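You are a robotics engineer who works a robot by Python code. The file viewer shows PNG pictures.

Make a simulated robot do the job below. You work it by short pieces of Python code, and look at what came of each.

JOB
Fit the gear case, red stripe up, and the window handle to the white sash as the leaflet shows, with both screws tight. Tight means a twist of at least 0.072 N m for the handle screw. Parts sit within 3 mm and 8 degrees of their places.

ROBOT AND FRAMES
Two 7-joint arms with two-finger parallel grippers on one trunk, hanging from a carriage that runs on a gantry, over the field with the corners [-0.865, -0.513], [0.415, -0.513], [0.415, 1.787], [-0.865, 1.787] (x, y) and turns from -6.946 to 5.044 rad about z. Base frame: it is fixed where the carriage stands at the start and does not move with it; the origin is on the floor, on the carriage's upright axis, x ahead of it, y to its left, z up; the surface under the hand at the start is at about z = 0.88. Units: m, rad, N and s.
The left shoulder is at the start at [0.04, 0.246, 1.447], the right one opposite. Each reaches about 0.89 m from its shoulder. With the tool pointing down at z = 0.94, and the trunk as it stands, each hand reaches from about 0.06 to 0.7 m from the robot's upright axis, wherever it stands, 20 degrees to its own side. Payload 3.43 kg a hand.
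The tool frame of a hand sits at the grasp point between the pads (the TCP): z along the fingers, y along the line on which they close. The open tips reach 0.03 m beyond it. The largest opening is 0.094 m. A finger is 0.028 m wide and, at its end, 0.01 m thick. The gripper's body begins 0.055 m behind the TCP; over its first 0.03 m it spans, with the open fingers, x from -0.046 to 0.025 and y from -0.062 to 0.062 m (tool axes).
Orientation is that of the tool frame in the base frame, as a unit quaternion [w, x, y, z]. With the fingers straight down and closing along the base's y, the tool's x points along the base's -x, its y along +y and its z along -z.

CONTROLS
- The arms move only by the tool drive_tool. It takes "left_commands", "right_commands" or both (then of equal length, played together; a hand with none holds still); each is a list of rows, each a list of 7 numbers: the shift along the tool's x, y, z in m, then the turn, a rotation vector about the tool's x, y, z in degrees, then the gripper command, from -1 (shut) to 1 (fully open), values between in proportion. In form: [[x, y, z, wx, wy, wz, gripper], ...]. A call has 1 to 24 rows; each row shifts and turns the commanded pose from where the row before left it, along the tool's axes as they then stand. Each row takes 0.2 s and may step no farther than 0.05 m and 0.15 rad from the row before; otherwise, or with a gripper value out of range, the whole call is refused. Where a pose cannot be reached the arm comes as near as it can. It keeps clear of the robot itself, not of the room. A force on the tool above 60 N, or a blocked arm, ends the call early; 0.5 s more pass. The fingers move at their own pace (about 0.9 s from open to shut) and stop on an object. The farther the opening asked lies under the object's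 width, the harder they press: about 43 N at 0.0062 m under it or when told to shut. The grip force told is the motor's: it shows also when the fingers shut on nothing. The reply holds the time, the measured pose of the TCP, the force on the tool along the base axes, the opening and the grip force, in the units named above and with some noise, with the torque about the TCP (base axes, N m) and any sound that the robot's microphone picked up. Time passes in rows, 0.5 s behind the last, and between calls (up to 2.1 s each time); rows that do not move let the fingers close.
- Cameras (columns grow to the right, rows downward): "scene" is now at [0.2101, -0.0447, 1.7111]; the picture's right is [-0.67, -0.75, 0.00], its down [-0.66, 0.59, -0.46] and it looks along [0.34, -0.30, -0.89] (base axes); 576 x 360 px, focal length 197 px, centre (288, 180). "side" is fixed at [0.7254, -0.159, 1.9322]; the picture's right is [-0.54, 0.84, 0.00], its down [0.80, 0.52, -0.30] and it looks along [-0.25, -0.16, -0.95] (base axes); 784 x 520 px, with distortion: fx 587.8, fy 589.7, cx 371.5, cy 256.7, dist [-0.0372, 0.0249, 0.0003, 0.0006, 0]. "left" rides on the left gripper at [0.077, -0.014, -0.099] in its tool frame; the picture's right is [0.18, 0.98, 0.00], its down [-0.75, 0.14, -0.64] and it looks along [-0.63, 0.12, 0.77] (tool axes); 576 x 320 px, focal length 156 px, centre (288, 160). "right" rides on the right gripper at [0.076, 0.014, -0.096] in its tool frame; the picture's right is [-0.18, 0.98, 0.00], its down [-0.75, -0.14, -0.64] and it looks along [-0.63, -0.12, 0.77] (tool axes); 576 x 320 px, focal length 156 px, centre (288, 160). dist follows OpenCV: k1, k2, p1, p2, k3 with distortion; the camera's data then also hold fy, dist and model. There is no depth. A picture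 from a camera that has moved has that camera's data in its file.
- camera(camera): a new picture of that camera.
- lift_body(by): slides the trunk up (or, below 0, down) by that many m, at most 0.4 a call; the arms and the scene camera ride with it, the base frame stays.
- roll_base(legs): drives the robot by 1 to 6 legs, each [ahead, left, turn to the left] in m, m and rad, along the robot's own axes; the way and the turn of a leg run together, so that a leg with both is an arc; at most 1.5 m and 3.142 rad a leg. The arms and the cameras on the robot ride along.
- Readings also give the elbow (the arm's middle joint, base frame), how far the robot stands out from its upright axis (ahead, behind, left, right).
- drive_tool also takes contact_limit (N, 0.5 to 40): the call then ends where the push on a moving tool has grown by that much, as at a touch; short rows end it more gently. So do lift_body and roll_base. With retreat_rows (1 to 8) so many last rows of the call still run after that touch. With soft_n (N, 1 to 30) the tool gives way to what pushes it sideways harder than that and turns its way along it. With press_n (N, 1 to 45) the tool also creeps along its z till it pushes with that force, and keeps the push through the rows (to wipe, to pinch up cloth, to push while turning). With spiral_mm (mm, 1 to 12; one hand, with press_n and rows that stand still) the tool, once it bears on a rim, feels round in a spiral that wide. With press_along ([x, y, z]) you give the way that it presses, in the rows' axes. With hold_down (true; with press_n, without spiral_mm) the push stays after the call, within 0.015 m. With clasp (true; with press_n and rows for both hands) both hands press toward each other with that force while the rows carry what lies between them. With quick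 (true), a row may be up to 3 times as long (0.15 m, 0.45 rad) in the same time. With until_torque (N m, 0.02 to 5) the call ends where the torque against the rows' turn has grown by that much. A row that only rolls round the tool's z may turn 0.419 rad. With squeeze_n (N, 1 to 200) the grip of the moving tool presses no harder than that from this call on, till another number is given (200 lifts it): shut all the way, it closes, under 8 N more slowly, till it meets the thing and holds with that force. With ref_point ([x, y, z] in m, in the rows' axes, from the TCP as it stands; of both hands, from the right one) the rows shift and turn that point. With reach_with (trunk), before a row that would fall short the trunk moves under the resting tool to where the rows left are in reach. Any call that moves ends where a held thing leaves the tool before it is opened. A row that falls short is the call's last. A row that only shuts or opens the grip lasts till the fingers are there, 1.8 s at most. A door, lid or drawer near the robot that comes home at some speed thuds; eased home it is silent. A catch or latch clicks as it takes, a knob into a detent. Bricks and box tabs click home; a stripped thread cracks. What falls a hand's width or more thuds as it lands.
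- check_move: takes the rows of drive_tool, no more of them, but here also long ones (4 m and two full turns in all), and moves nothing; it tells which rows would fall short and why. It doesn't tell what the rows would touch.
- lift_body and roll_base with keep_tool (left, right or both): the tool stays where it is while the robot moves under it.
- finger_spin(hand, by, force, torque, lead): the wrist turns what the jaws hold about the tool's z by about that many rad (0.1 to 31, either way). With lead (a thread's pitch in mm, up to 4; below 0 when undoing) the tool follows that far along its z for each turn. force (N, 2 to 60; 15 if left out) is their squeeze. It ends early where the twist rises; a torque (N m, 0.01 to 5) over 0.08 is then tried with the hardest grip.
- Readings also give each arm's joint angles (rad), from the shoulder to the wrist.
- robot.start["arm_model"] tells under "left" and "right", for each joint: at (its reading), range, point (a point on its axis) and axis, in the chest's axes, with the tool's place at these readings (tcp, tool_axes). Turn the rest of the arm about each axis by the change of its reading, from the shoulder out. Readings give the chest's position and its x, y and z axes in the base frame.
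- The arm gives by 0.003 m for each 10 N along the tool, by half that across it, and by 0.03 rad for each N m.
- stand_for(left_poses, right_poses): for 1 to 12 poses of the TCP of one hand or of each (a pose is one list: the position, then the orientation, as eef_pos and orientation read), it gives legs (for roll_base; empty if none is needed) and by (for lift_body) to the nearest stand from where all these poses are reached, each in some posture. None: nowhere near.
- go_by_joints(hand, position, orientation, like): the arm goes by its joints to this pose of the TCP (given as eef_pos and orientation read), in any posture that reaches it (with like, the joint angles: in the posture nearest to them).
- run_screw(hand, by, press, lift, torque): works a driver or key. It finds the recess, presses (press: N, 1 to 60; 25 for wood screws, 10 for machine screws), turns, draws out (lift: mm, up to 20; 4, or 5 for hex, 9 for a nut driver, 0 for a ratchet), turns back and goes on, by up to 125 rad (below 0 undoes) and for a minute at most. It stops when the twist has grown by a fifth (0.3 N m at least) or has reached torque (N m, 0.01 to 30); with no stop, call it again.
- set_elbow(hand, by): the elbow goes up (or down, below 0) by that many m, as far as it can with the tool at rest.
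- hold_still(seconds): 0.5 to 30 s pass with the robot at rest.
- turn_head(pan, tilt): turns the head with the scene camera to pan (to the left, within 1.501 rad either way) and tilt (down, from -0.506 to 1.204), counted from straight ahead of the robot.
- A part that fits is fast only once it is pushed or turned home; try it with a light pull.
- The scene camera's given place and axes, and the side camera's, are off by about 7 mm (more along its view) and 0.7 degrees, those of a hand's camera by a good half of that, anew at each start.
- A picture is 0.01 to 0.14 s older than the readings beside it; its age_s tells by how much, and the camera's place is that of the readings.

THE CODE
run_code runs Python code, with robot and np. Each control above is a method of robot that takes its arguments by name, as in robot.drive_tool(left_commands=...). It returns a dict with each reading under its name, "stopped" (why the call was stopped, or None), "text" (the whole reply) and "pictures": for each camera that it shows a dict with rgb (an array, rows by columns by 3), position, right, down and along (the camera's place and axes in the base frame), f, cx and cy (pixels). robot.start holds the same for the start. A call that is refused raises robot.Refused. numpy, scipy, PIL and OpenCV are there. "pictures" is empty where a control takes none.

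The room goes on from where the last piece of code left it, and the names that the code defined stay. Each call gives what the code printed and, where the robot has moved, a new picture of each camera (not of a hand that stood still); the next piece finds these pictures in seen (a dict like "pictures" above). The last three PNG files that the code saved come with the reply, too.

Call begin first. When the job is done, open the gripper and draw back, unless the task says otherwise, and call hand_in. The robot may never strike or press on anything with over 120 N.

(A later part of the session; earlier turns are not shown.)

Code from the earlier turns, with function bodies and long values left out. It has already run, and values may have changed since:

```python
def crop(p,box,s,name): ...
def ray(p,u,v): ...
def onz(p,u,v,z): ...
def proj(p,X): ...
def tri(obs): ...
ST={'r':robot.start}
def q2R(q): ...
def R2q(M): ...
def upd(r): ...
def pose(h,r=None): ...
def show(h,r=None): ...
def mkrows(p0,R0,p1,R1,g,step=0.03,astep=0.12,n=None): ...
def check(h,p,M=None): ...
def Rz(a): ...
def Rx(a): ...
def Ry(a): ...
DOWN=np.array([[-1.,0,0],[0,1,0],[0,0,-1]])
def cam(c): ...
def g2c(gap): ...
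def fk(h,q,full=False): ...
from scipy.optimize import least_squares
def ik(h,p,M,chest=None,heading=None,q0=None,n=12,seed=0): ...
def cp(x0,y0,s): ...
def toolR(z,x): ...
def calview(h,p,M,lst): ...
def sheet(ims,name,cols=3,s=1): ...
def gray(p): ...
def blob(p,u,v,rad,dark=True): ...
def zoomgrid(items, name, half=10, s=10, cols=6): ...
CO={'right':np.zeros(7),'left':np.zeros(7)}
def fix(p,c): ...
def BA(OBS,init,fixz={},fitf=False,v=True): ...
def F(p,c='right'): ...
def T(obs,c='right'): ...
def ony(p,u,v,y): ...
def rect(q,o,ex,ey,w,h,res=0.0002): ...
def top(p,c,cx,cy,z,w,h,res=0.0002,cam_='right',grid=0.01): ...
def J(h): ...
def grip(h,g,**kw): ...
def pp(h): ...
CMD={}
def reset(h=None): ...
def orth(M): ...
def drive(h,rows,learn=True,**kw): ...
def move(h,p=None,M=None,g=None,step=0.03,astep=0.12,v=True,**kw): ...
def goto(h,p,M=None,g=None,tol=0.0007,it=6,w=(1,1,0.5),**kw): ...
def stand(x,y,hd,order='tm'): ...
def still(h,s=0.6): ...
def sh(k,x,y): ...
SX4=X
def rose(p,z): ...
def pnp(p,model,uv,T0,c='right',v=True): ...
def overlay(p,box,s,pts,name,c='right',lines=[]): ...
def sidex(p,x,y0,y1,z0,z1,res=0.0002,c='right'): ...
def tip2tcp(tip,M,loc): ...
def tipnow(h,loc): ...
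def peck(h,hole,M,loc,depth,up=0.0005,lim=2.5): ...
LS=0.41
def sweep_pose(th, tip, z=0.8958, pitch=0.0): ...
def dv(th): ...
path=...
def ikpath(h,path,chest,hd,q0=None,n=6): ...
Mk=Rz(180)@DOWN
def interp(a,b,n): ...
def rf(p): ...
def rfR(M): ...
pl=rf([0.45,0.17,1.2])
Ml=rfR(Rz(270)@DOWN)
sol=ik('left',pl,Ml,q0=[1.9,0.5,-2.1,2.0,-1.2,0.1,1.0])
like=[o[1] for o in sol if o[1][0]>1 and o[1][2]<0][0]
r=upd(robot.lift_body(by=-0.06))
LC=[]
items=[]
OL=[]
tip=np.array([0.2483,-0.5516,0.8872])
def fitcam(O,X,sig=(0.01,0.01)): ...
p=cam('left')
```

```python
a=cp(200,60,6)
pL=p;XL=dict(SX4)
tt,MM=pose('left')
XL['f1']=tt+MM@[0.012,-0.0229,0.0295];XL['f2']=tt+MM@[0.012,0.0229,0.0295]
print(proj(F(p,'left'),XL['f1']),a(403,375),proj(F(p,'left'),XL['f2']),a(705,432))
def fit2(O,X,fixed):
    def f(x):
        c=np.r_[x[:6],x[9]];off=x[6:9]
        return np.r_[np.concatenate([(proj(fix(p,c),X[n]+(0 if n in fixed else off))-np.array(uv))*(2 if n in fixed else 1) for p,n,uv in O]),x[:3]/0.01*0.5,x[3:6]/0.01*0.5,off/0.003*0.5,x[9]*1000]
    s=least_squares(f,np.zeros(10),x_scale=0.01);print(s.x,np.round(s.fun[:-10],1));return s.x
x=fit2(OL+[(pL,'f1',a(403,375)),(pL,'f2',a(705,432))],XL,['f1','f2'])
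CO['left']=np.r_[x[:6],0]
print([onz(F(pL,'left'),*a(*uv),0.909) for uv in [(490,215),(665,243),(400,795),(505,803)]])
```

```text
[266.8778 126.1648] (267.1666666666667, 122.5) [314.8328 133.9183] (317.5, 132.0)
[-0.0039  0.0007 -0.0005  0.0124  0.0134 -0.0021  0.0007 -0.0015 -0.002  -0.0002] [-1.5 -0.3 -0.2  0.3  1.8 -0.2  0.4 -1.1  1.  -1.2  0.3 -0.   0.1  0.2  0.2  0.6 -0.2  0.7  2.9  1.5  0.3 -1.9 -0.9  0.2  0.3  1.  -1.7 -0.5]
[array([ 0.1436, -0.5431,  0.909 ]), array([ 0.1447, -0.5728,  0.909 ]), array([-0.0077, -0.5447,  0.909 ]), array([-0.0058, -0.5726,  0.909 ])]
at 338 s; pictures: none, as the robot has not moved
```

```python
pk=np.array([0.115,-0.5575,0.927])
goto('left',pk,Mk,step=0.01,tol=0.001,contact_limit=6)
grip('left',-1,squeeze_n=200);still('left')
PK=pose('left');print(ST['r']['left_mean force'])
p0=cam('left')
r=move('left',pk+[0,0,0.02],Mk,step=0.002,contact_limit=5);still('left',1.0);print(ST['r']['left_mean force'])
p=cam('left');sheet([np.asarray(x['rgb'])[60:200,200:400] for x in [p0,p]],'a.png',cols=2,s=4)
crop(cam('right'),(140,0,260,200),5,'b.png')
```

```text
left t 340.6 p [ 0.1158 -0.557   0.9268] z [ 0.     0.002 -1.   ] y [-0.002 -1.    -0.002] F [-0.9, 0.6, -0.1] M [0.01, 0.02, -0.03] gap 0.0458 0.0 stop None
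left t 341.6 p [ 0.1156 -0.5569  0.9267] z [ 0.     0.002 -1.   ] y [-0.002 -1.    -0.002] F [-1.0, 0.8, 0.2] M [-0.03, 0.01, -0.02] gap 0.0288 43.0 stop None
left t 342.2 p [ 0.1156 -0.5569  0.9267] z [ 0.     0.002 -1.   ] y [-0.002 -1.    -0.002] F [0.6, 0.6, 0.5] M [-0.02, 0.0, 0.03] gap 0.0288 42.9 stop None
[0.05, 0.36, 0.09]
left t 344.7 p [ 0.1154 -0.5582  0.9475] z [ 0.    -0.002 -1.   ] y [ 0.    -1.     0.002] F [-0.4, -0.6, -1.4] M [0.0, -0.15, 0.02] gap 0.0288 42.7 stop None
left t 345.7 p [ 0.1153 -0.5579  0.9472] z [ 0.    -0.002 -1.   ] y [ 0.    -1.     0.002] F [-0.3, -0.1, -1.5] M [-0.02, -0.16, 0.01] gap 0.0288 42.6 stop None
[0.11, 0.23, -1.0]
at 346 s; pictures: scene, left, side, a.png, b.png
```

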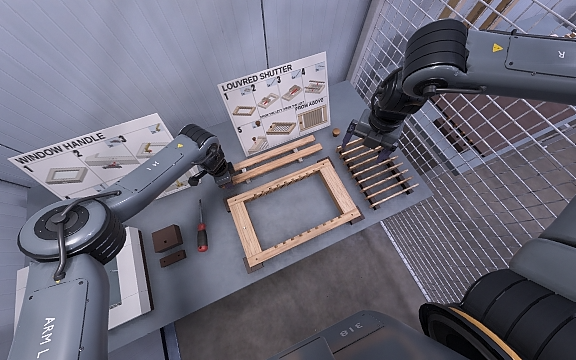

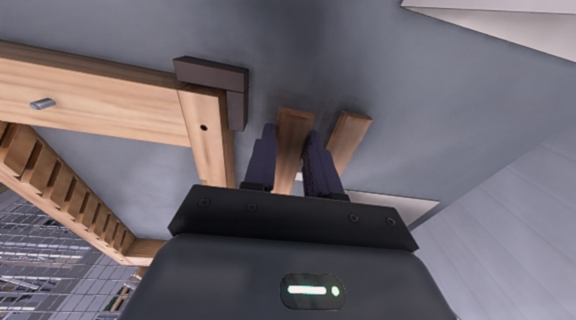

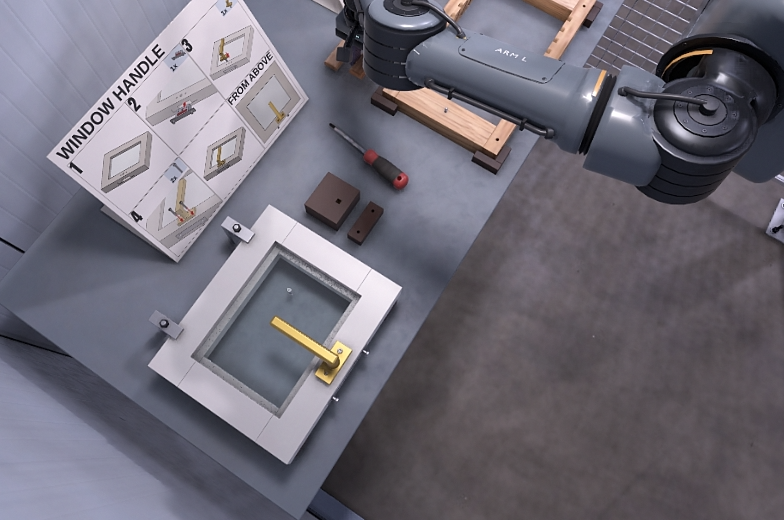

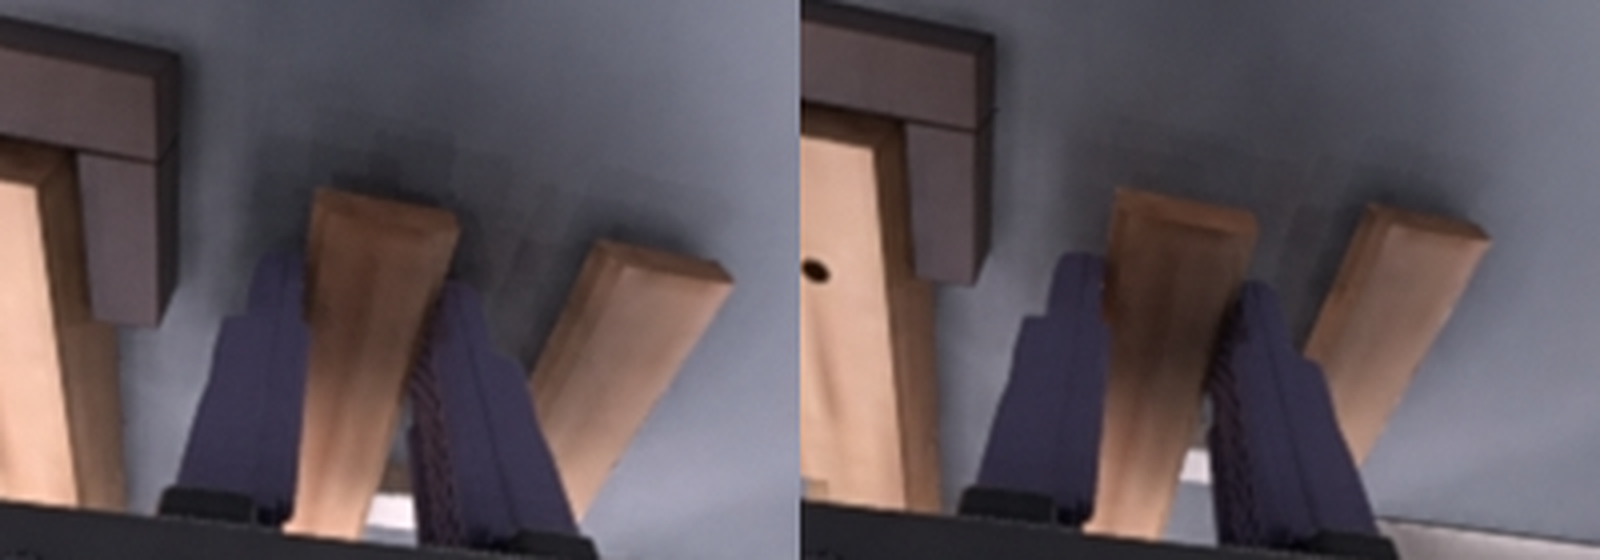

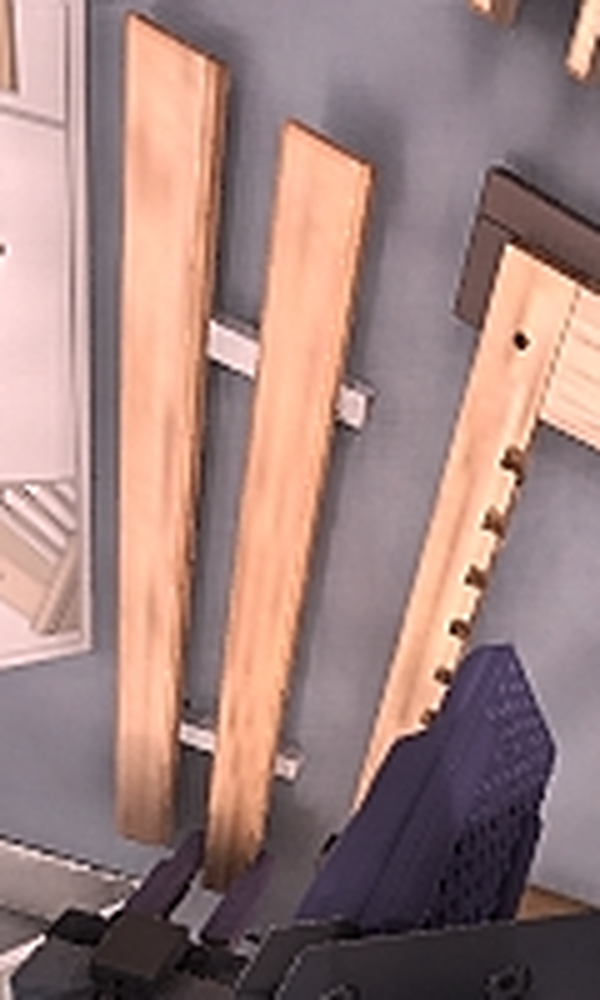

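```python
move('left',[0.115,-0.5575,1.0],Mk,step=0.01)
move('left',[0.25,-0.47,1.06],Mk,step=0.015)
move('left',[0.36,-0.36,1.10],Mk,step=0.015);J('left')
stand(0.2,0.2,-1.597)
r=upd(robot.lift_body(by=-0.05));reset();show('left');show('right');J('left');print(r['chest position'])
r=upd(robot.turn_head(pan=0.55,tilt=1.0))
```

```text
left t 347.3 p [ 0.1173 -0.5569  1.0005] z [ 0.    -0.002 -1.   ] y [ 0.    -1.     0.002] F [-0.3, 0.2, -1.4] M [0.01, -0.17, -0.03] gap 0.0288 43.0 stop None
left t 350.2 p [ 0.2493 -0.47    1.0607] z [ 0.    -0.002 -1.   ] y [ 0.    -1.     0.002] F [-0.4, 0.1, -0.1] M [-0.01, -0.19, -0.02] gap 0.0288 43.5 stop None
left t 352.8 p [ 0.3614 -0.3593  1.0985] z [-0.    -0.002 -1.   ] y [-0.002 -1.     0.002] F [0.1, -0.2, -1.1] M [0.0, -0.14, -0.03] gap 0.0288 43.3 stop None
left [ 1.85  1.18 -2.01  2.25 -1.36 -0.03  1.06] elbow [0.5931, -0.2006, 1.4312] []
stand [0.1977, 0.1998, -1.59] None [0.1988, 0.1999, 1.3964]
left t 356.0 p [ 0.5128 -0.1652  1.0487] z [ 0.    -0.002 -1.   ] y [ 0.002 -1.     0.002] F [0.3, -0.3, -1.1] M [0.03, -0.13, 0.01] gap 0.0288 43.4 stop None
right t 356.0 p [-0.1416 -0.1907  1.1311] z [-0.0006 -0.0044 -1.    ] y [-0.6215  0.7834 -0.0031] F [-0.6, -0.6, -0.6] M [0.02, 0.0, 0.0] gap 0.0938 0.2 stop None
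left [ 1.85  1.18 -2.01  2.24 -1.36 -0.03  1.06] elbow [0.7408, -0.0066, 1.3795] []
[0.1986, 0.1987, 1.349]
at 358 s; pictures: scene, right, left, side
```

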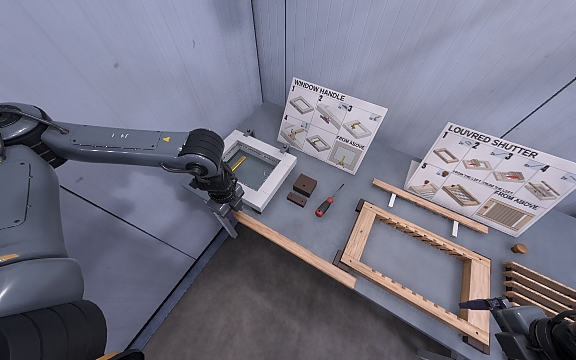

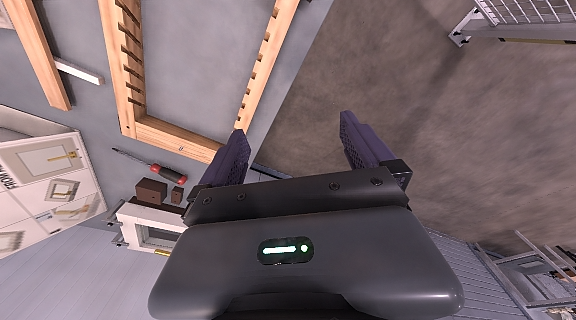

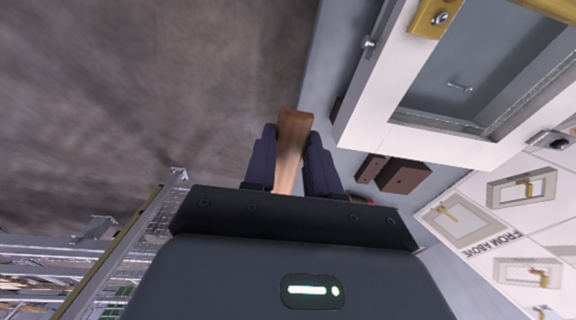

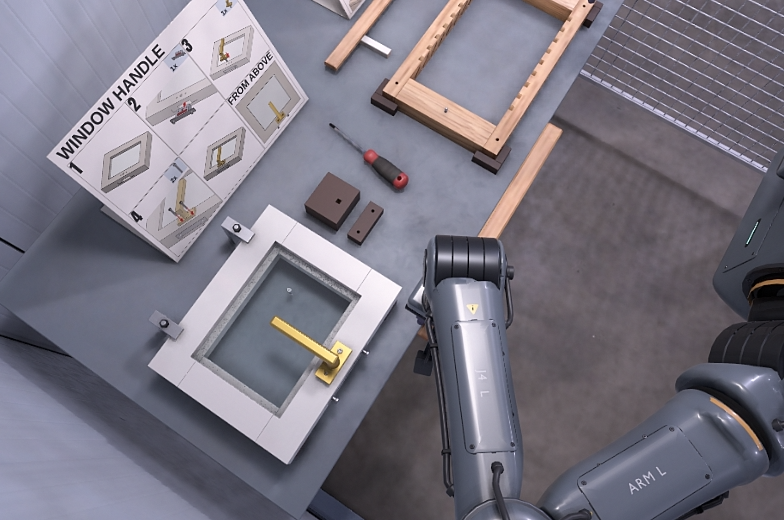

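```python
move('left',[0.50,-0.12,1.07],Mk,step=0.015)
Mmid=Rz(-30)@path[0][1]
check('left',[0.5,-0.03,1.06],Mmid)
r=move('left',[0.5,-0.03,1.06],Mmid,step=0.015,astep=0.06);J('left')
print(tipnow('left',np.array([-LS,0,0.02])),r['stands out'])
```

```text
left t 359.4 p [ 0.4994 -0.1183  1.0713] z [-0.002 -0.002 -1.   ] y [ 0.002 -1.     0.002] F [0.1, -0.5, -1.6] M [0.01, -0.18, 0.0] gap 0.0288 43.5 stop None
every row is in reach
left t 366.6 p [ 0.4999 -0.0302  1.0596] z [-0.8646  0.5024 -0.0023] y [ 0.0054  0.0048 -1.    ] F [0.4, -0.2, -0.7] M [0.15, -0.13, 0.03] gap 0.0288 42.7 stop None
left [ 1.42  1.3  -2.15  1.79 -1.23  1.38  1.21] elbow [0.7565, 0.0348, 1.3214] []
[ 0.2766 -0.3746  1.0568] [0.458, 0.094, 0.638, 0.613]
at 367 s; pictures: scene, left, side
```

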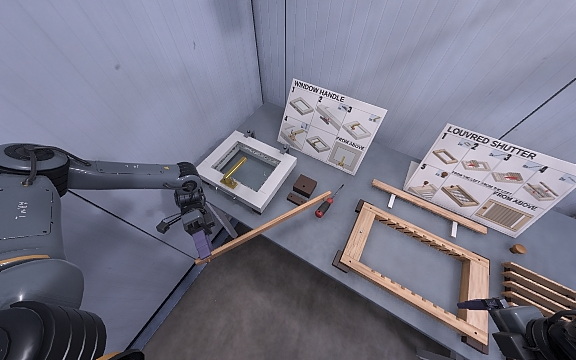

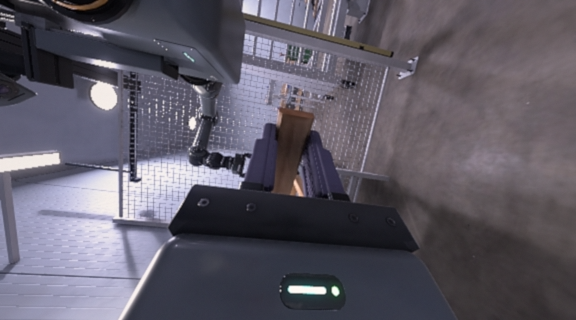

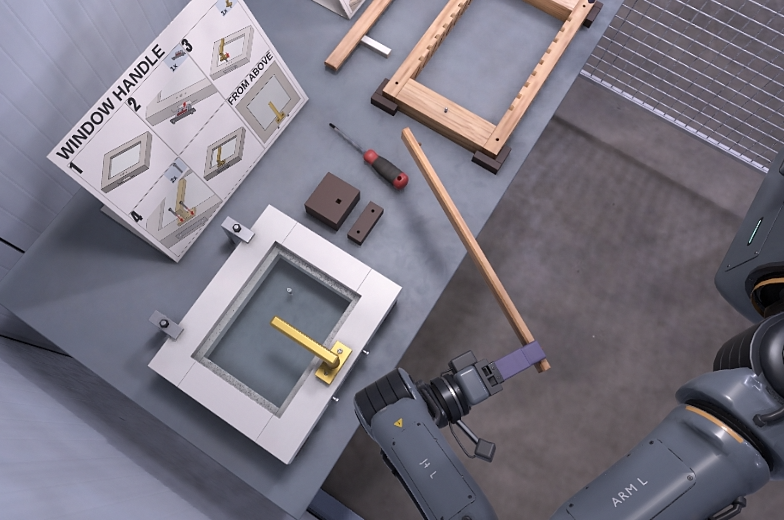

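```python
p_,M_=sweep_pose(0,[0.56,-0.205],z=1.05)
r=move('left',p_,M_,step=0.015,astep=0.06);J('left');print(r['stands out'])
p_,M_=sweep_pose(0,[0.56,-0.205],z=0.915)
r=move('left',p_,M_,step=0.01,astep=0.06,contact_limit=3);J('left');print(r['stands out'])
Mv=Ry(-25)@Rz(0)@DOWN
for o in ik('right',[0.46,-0.215,1.0],Mv): print(o)
move('right',[0.15,-0.22,1.10],Rz(0)@DOWN);J('right')
check('right',[0.44,-0.215,1.0],Mv);
```

```text
left t 370.5 p [0.5785 0.2052 1.0485] z [-1.     0.002 -0.006] y [ 0.006  0.004 -1.   ] F [-0.8, 0.6, -0.4] M [0.18, -0.01, 0.0] gap 0.0288 42.9 stop None
left [ 0.92  1.87 -2.25  1.89 -1.09  1.38  0.75] elbow [0.776, 0.2181, 1.3769] []
[0.458, 0.12, 0.639, 0.613]
left t 376.2 p [0.5788 0.2038 0.9154] z [-1.     0.004 -0.   ] y [-0.    -0.004 -1.   ] F [1.1, 0.7, -1.1] M [0.15, -0.03, -0.02] gap 0.0288 43.4 stop None
left [ 0.05  1.4  -1.92  1.5   0.72  1.45  1.99] elbow [0.7756, 0.1549, 1.2587] []
[0.458, 0.119, 0.636, 0.613]
(np.float64(0.10377049636486824), array([ 1.3758, -0.2977, -1.6806,  1.118 , -1.0122, -0.0574,  1.3502]), array([ 0.0739, -0.1448,  1.2829]))
right t 379.3 p [ 0.1513 -0.2211  1.0988] z [-0.002 -0.    -1.   ] y [-0.006  1.     0.   ] F [-0.7, 0.4, 0.3] M [-0.04, -0.02, -0.01] gap 0.0938 0.0 stop None
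right [ 1.92  0.26 -1.92  1.88 -1.22  0.24  1.57] elbow [-0.1153, -0.1488, 1.4516] []
every row is in reach
at 379 s; pictures: scene, right, left, side
```

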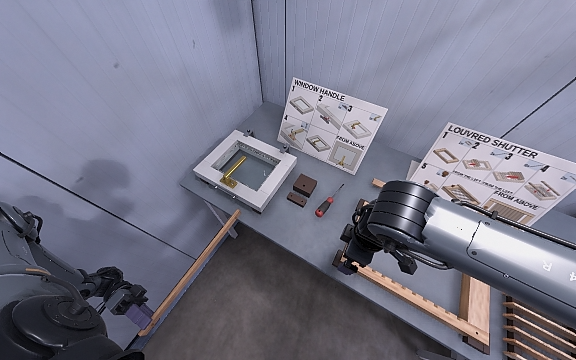

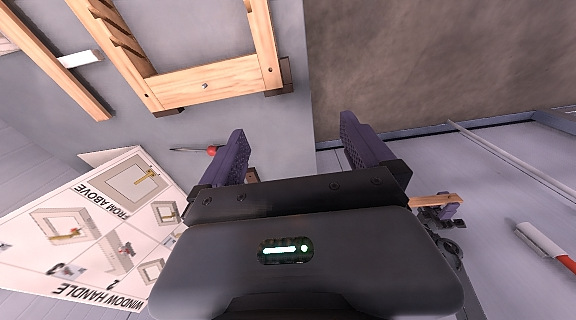

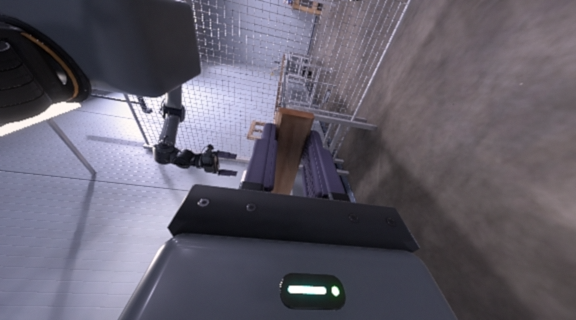

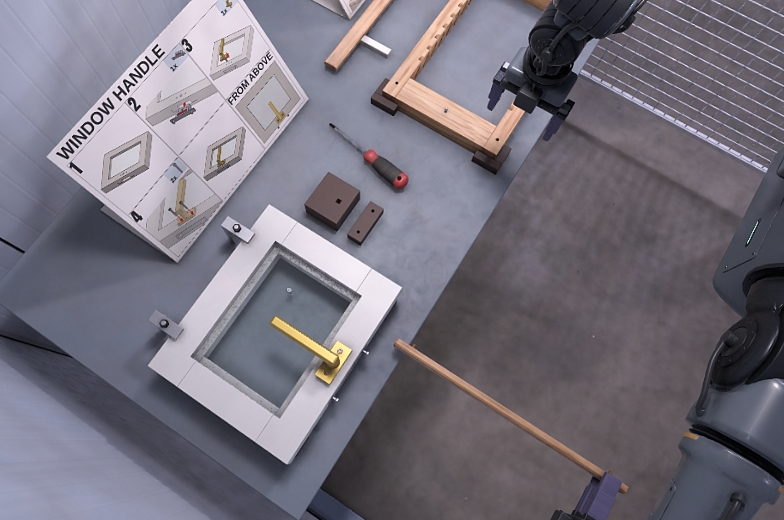

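```python
RV=[]
calview('right',[0.49,-0.20,1.015],Mv,RV)
tL,ML=pose('left')
box=[tL+ML@[x,y,z] for x,y,z in [(-0.3,-0.0145,0.027),(-LS,-0.0145,0.027),(-LS,0.0145,0.027),(-0.3,0.0145,0.027)]]
box2=[tL+ML@[x,y,z] for x,y,z in [(-0.3,-0.0145,0.018),(-LS,-0.0145,0.018),(-LS,-0.0145,0.027)]]
overlay(RV[-1],(220,70,380,190),8,[],'a.png',lines=[box,box2]);
crop(cam('side'),(370,315,450,385),12,'b.png')
```

```text
[ 0.4885 -0.2043  1.0177] [ 1.57 -0.41 -1.89  1.11 -0.84  0.14  1.58] []
at 383 s; pictures: scene, right, side, a.png, b.png
```

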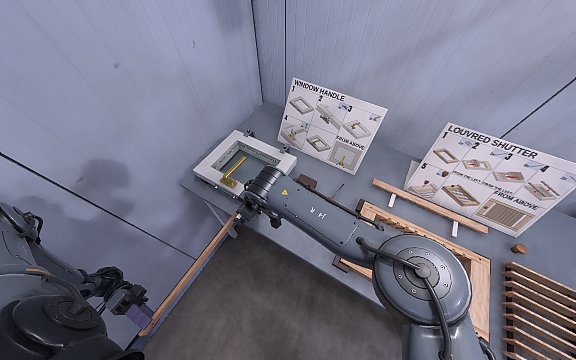

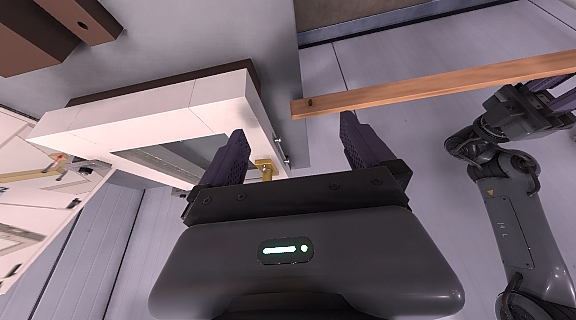

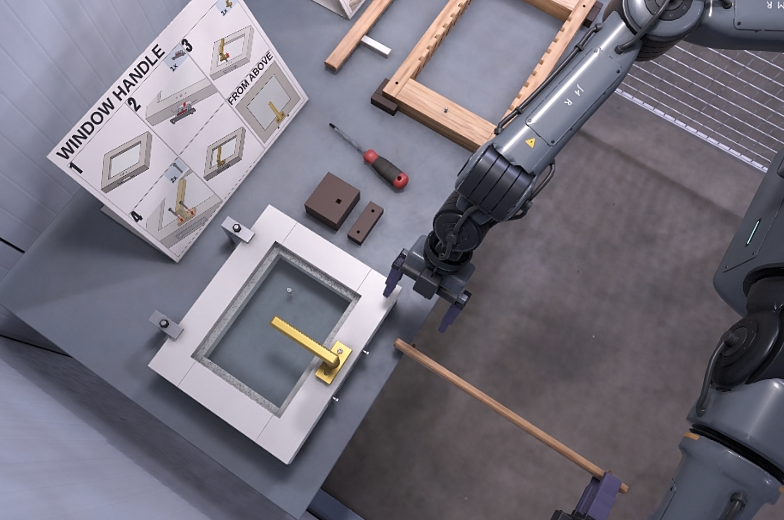

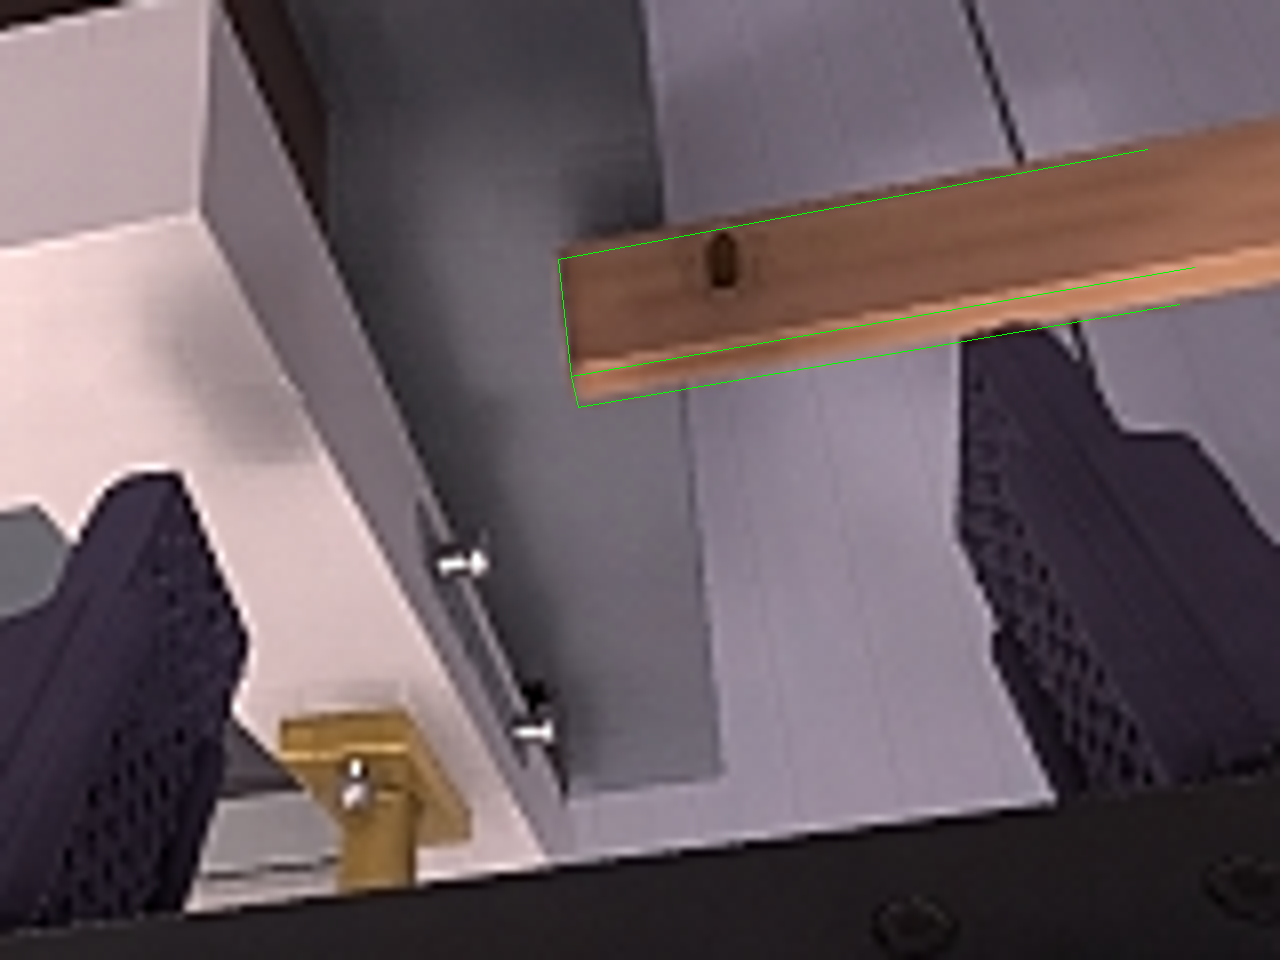

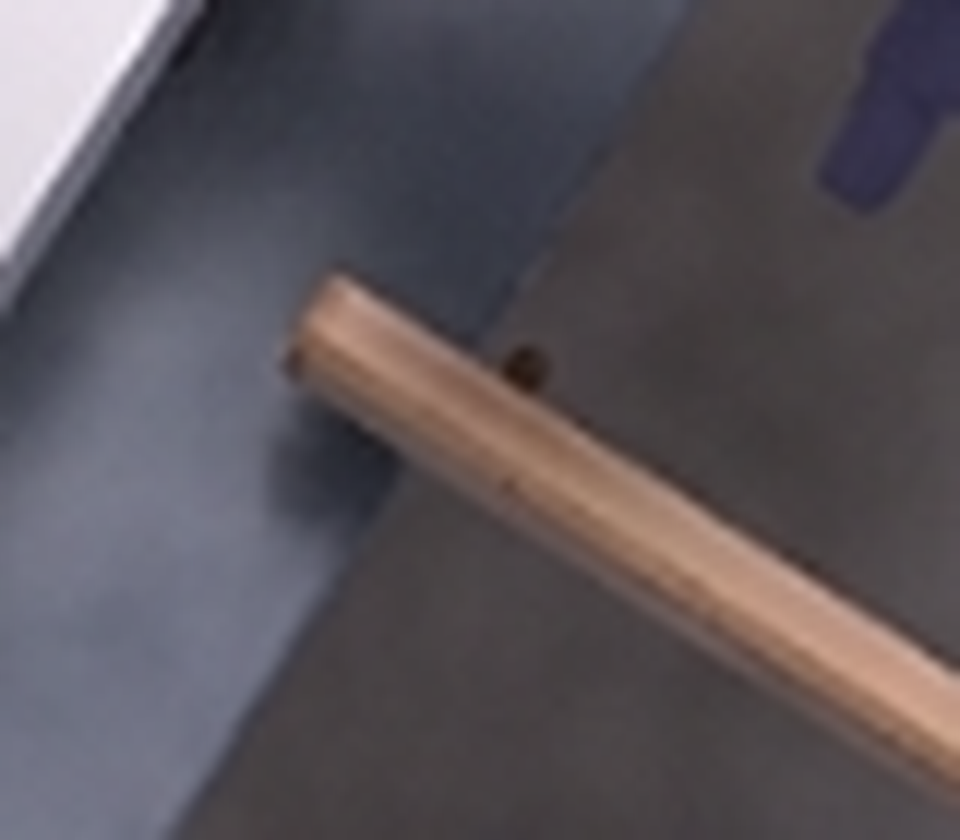

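```python
def sp(th,tip,zt,zc=0.8985):
    return sweep_pose(th,tip,z=zt,pitch=-np.degrees((zc-zt)/LS))
def mom(h,n=3):
    ms=[]
    for k in range(n):
        upd(robot.hold_still(seconds=0.5));ms.append(ST['r'][h+'_moment'])
    return np.mean(ms,0)
tl=np.array([-LS,0,0.018])
for zt in [0.906,0.902,0.900,0.898,0.896,0.894]:
    r=move('left',*sp(0,[0.558,-0.215],zt),step=0.004,v=False,contact_limit=3)
    m=mom('left');print(zt,tipnow('left',tl),pose('left')[0],m,ST['r']['left_mean force'])
    if m[0]<0.03: break
p=cam('right');crop(p,(220,70,380,190),8,'a.png')
```

```text
0.906 [ 0.5588 -0.2153  0.9052] [0.5772 0.1946 0.8982] [ 0.15 -0.02  0.  ] [0.25, 0.02, -0.41]
0.902 [ 0.5576 -0.2152  0.903 ] [0.5772 0.1947 0.898 ] [ 0.1667 -0.0067 -0.01  ] [0.35, -0.29, -1.07]
0.9 [ 0.5576 -0.2134  0.9019] [0.5772 0.1965 0.8994] [ 0.1633 -0.03   -0.0133] [-0.13, -0.41, -1.17]
0.898 [ 0.5572 -0.2134  0.8996] [0.5772 0.1965 0.8992] [ 0.17   -0.0333  0.0133] [0.05, -0.28, -0.86]
0.896 [ 0.5608 -0.2139  0.8964] [0.5772 0.1962 0.8989] [ 0.17   -0.0267  0.01  ] [0.08, 0.35, -1.06]
0.894 [ 0.5601 -0.2138  0.8963] [0.5773 0.1962 0.8996] [ 0.0867 -0.0067 -0.01  ] [-0.18, 0.01, -0.77]
at 396 s; pictures: scene, left, side, a.png
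```

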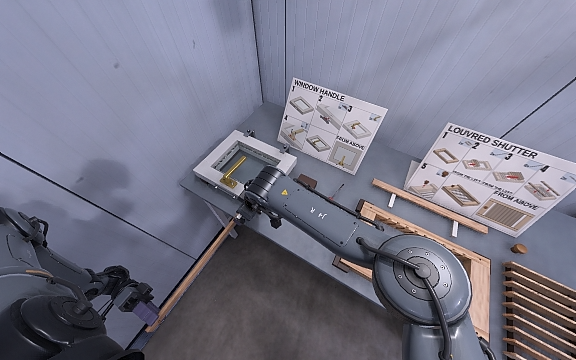

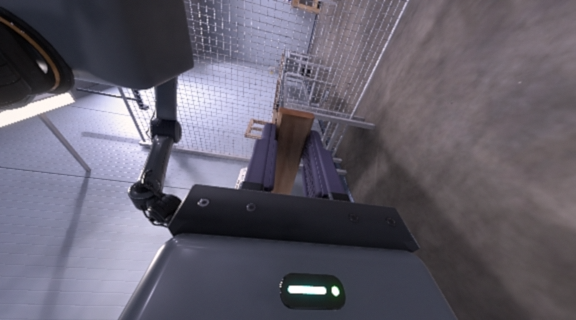

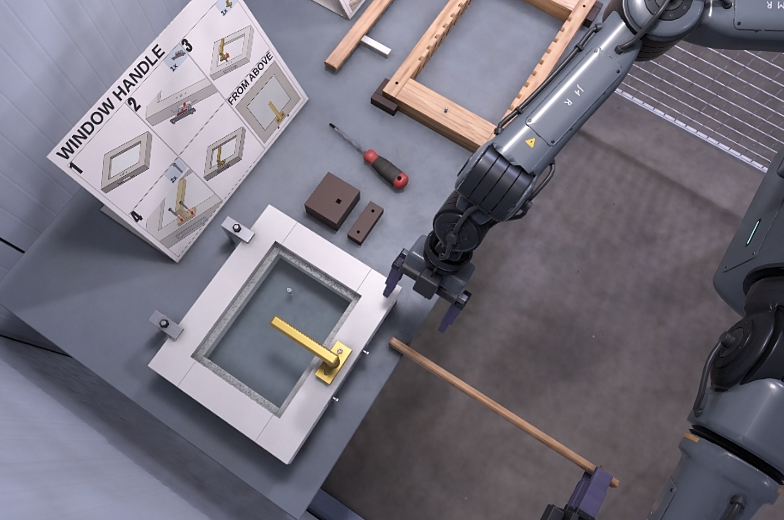

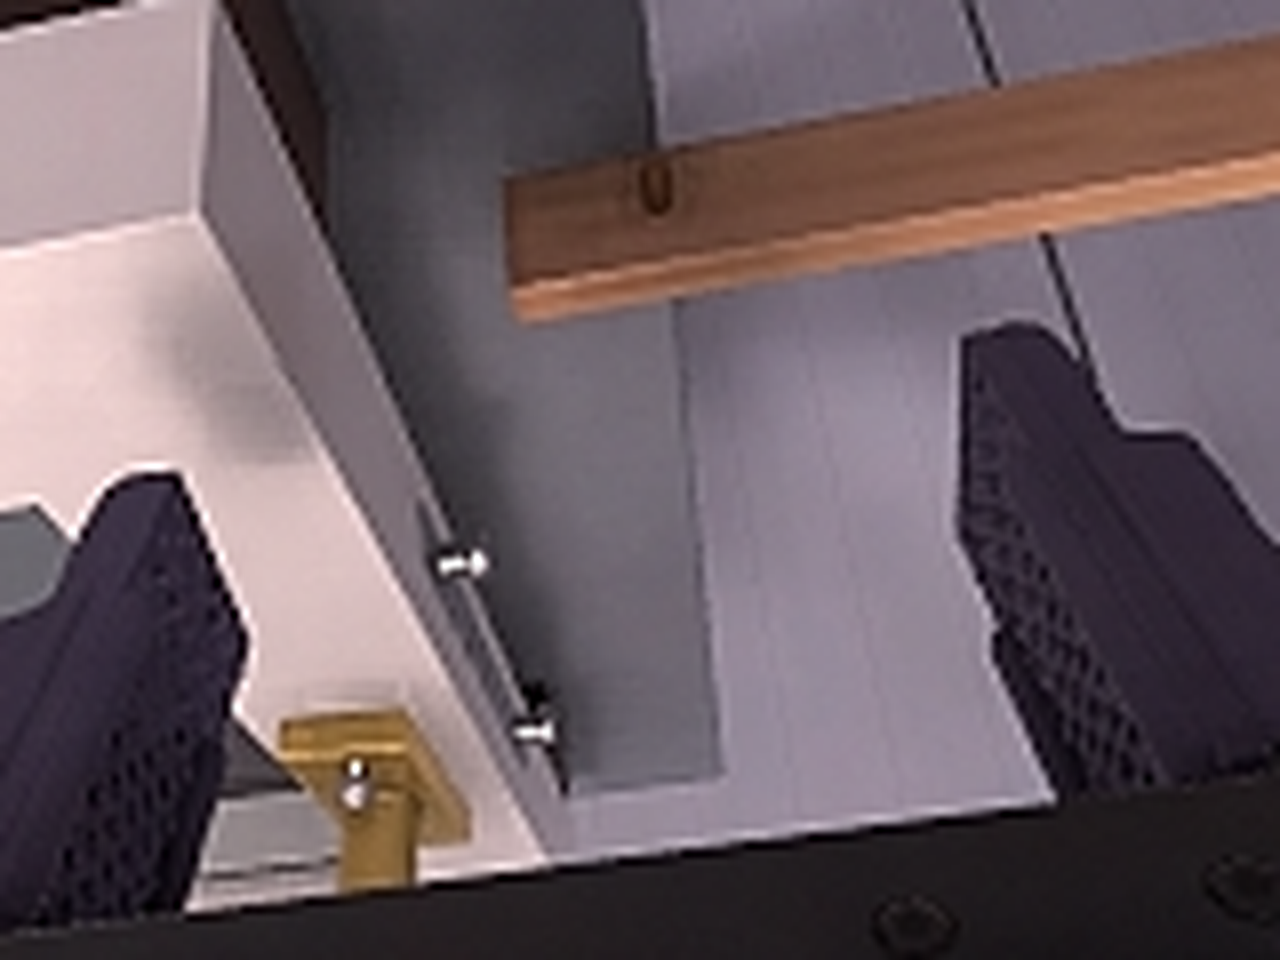

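```python
move('right',[0.36,-0.23,1.08],Mv)
def sw(th,tip,zt=0.8945,step=0.005,lim=3,astep=0.02):
    r=move('left',*sp(th,tip,zt),step=step,astep=astep,v=False,contact_limit=lim,learn=False)
    m=mom('left',1);M=pose('left')[1]
    print('th',round(np.degrees(np.arctan2(-M[0,0],M[1,0])),1),'tip',tipnow('left',tl),'tcp',pose('left')[0],'Mtool',M.T@m,ST['r']['left_mean force'],'out',ST['r']['stands out'][2],np.round(ST['r']['left_joint angles'],2))
    return r
def sview(name):
    p=cam('side');crop(p,(230,235,430,425),6,name);return p
r=sw(0,[0.557,-0.28],zt=0.8955)
if not r['stopped']: r=sw(0,[0.557,-0.37],zt=0.8955)
sview('a.png')
```

```text
right t 397.2 p [ 0.3588 -0.2292  1.0821] z [ 0.422  -0.0059 -0.9066] y [ 0.0013  1.     -0.0059] F [0.0, 0.6, 0.5] M [0.03, -0.02, 0.01] gap 0.0938 0.1 stop None
th 0.1 tip [ 0.5601 -0.2807  0.8954] tcp [0.5773 0.1293 0.8979] Mtool [-0.03    0.0295  0.0702] [-0.03, -0.14, 0.07] out 0.634 [ 0.12  1.38 -1.78  1.48  0.6   1.45  2.08]
th -0.1 tip [ 0.5572 -0.3728  0.8948] tcp [0.5756 0.0372 0.8977] Mtool [0.0294 0.0505 0.26  ] [0.24, -0.05, 0.13] out 0.63 [ 0.25  1.33 -1.7   1.41  0.58  1.47  2.28]
at 405 s; pictures: scene, right, left, side, a.png
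```

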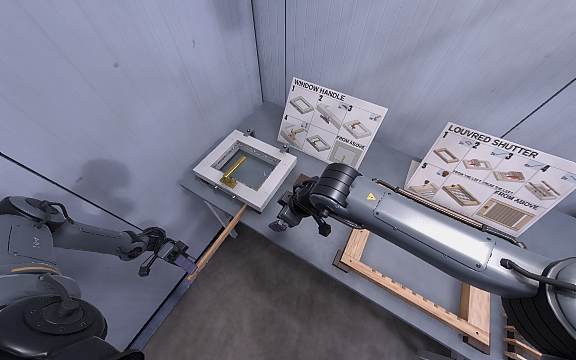

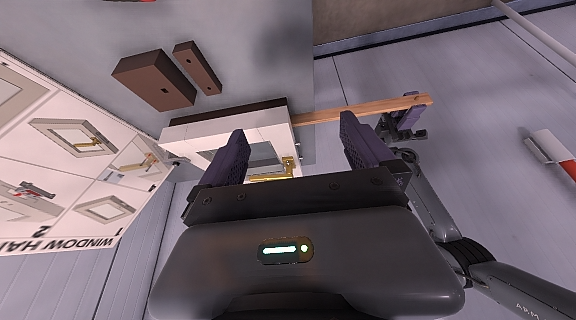

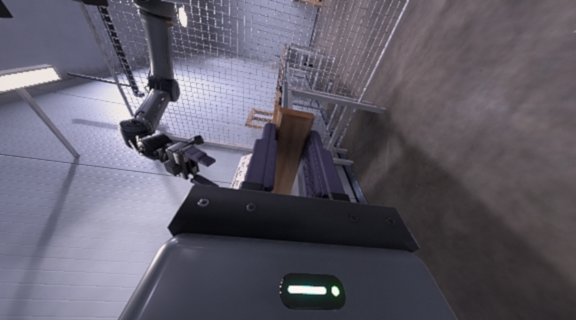

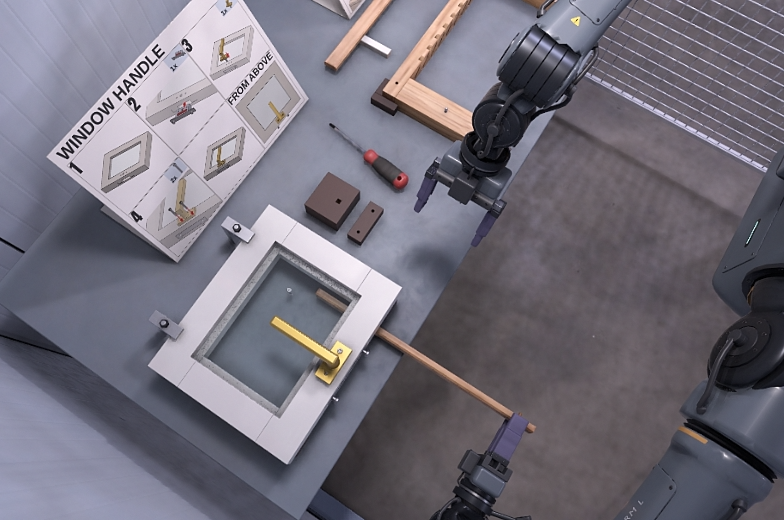

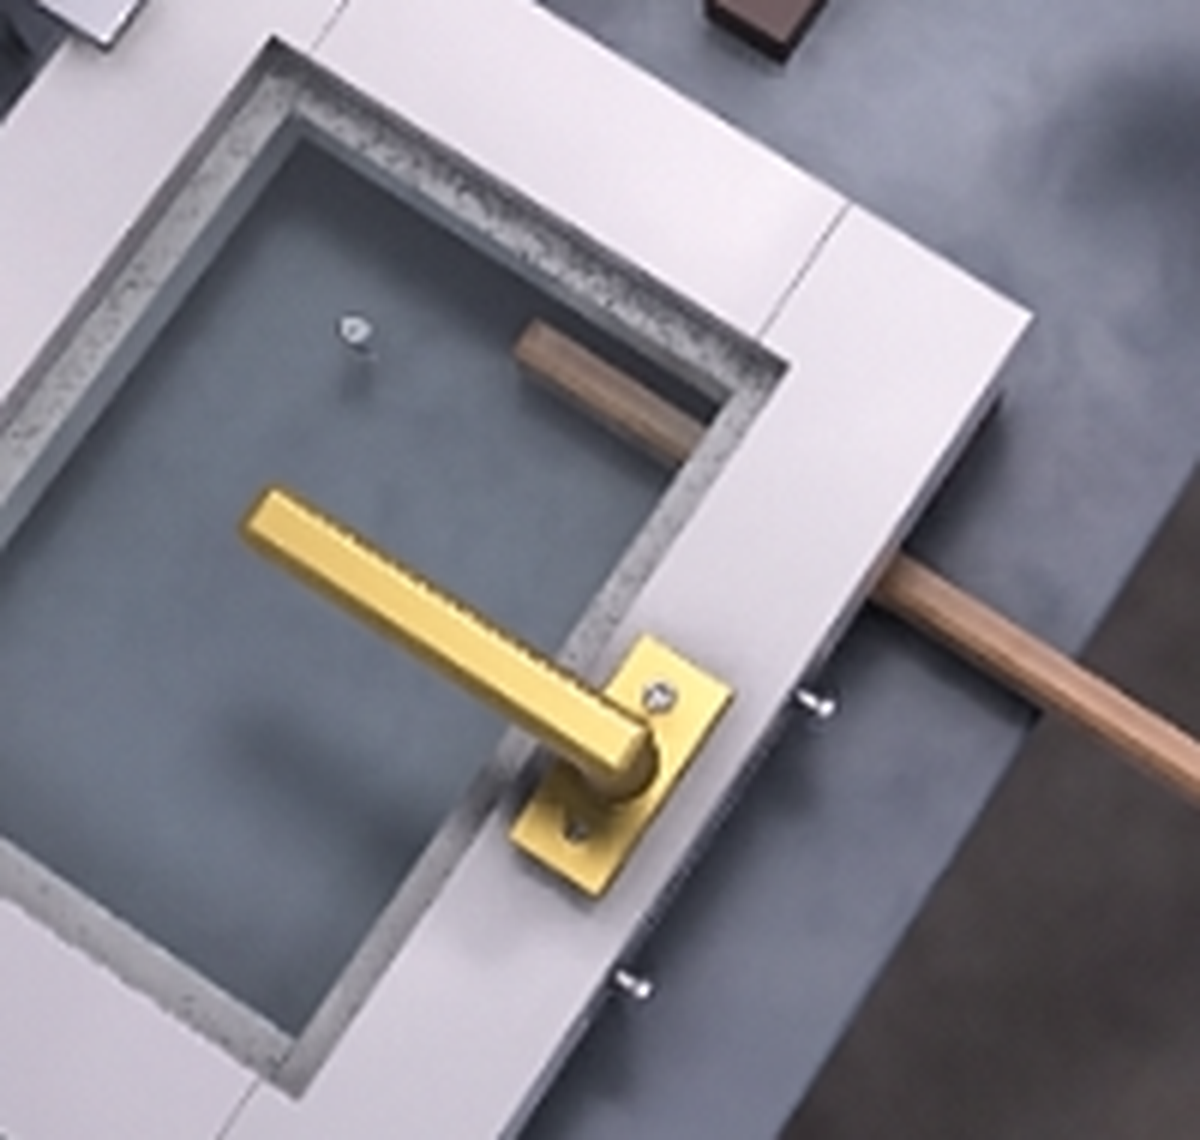

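```python
r=sw(0,[0.557,-0.39],zt=0.8985)
r=sw(0,[0.557,-0.4586],zt=0.8985)
sview('a.png')
PV=np.array([0.557,-0.2436])
def arc(th0,th1,rad=0.215,zt=0.8985,ds=0.0016):
    n=int(np.ceil(abs(np.radians(th1-th0))*0.18/ds));rows=[]
    p0,M0,_=CMD['left']
    for k in range(1,n+1):
        th=th0+(th1-th0)*k/n;p1,M1=sp(th,PV+dv(th)*rad,zt)
        rows+=mkrows(p0,M0,p1,M1,-1,n=1);p0,M0=p1,M1
    r=drive('left',rows,learn=False,contact_limit=3)
    m=mom('left',1);M=pose('left')[1]
    print('th',round(np.degrees(np.arctan2(-M[0,0],M[1,0])),1),'tip',tipnow('left',tl),'tcp',pose('left')[0],'Mtool',M.T@m,ST['r']['left_mean force'],'out',ST['r']['stands out'][2],np.round(ST['r']['left_joint angles'],2))
    return r
```

```text
th -0.1 tip [ 0.5572 -0.3904  0.8954] tcp [0.5756 0.0196 0.8974] Mtool [-0.0201  0.01    0.06  ] [0.12, -0.02, 0.0] out 0.629 [ 0.27  1.32 -1.67  1.4   0.55  1.48  2.3 ]
th -0.1 tip [ 0.5577 -0.4602  0.8956] tcp [ 0.5761 -0.0502  0.8968] Mtool [-0.0101  0.0001  0.13  ] [0.23, 0.29, -0.08] out 0.621 [ 0.36  1.25 -1.59  1.3   0.44  1.51  2.36]
at 411 s; pictures: scene, left, side, a.png
```

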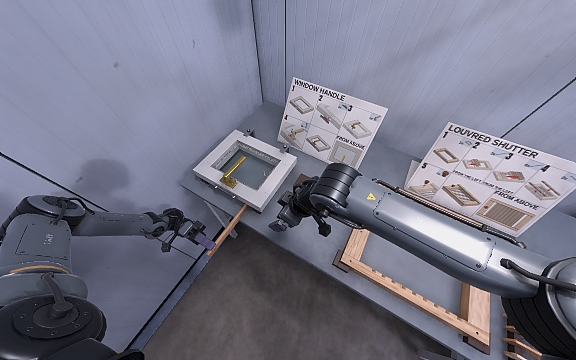

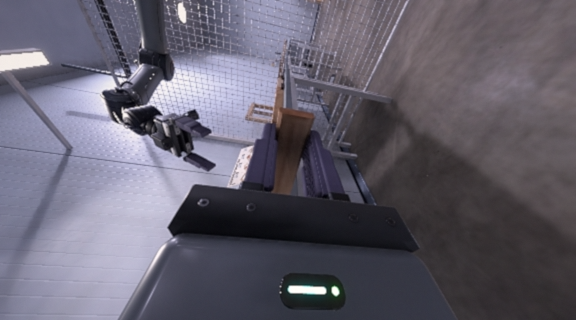

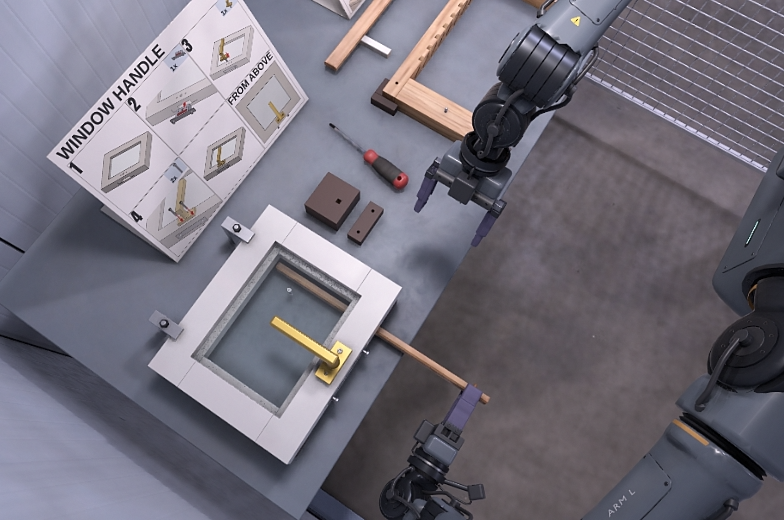

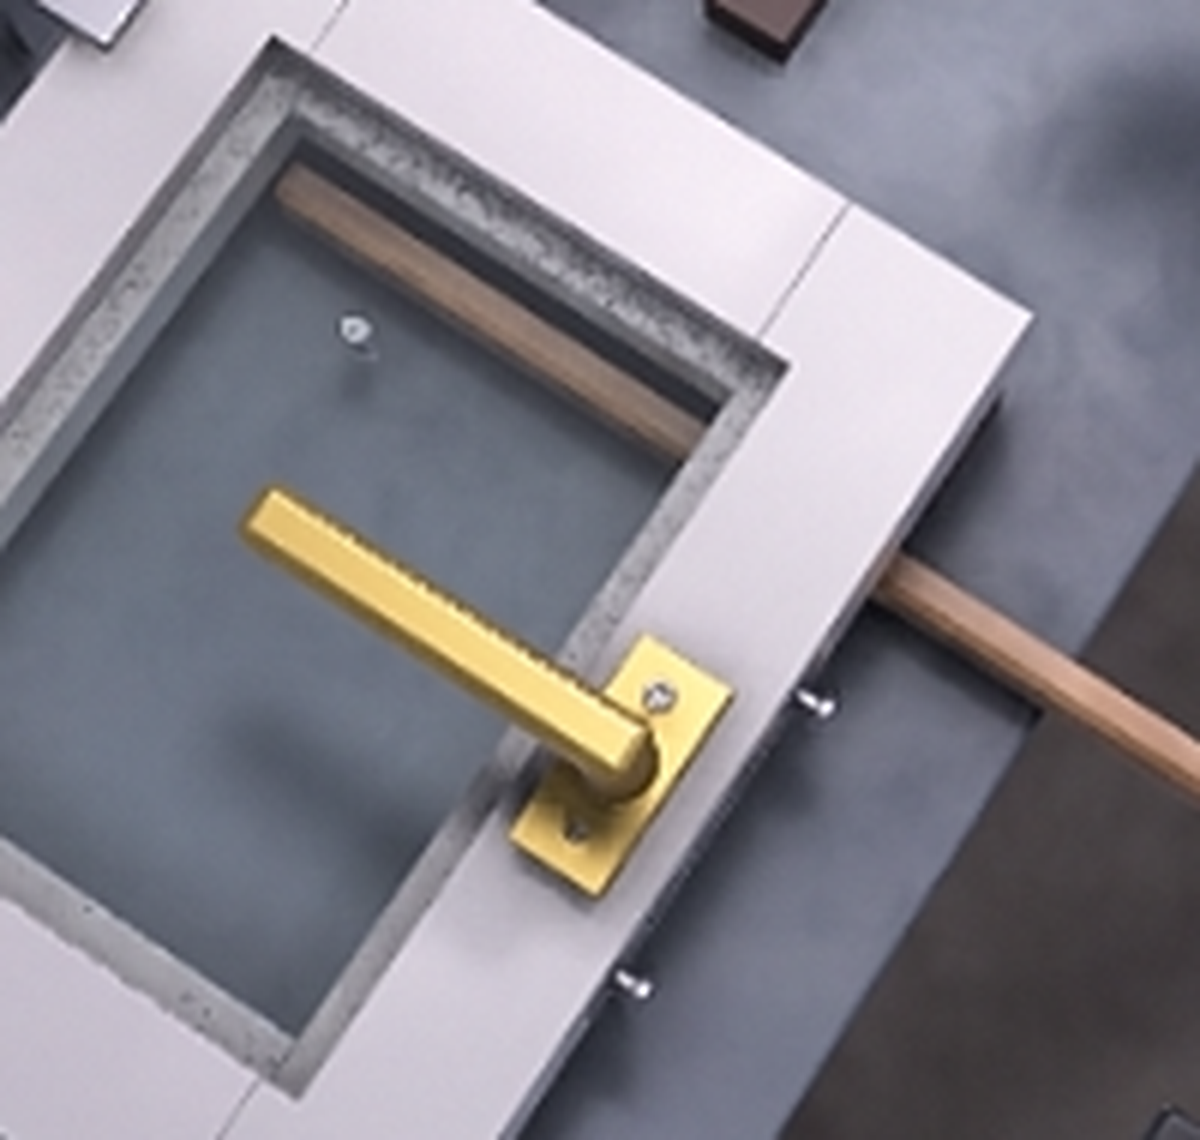

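```python
arc(0,12,zt=0.8995);sview('a.png');
```

```text
th 11.8 tip [ 0.6005 -0.4562  0.8983] tcp [ 0.5341 -0.0512  0.8974] Mtool [-0.0241  0.0302 -0.0664] [0.0, -0.01, -0.49] out 0.625 [ 0.1   1.27 -1.38  1.47  0.56  1.26  2.4 ]
at 417 s; pictures: scene, left, side, a.png
```

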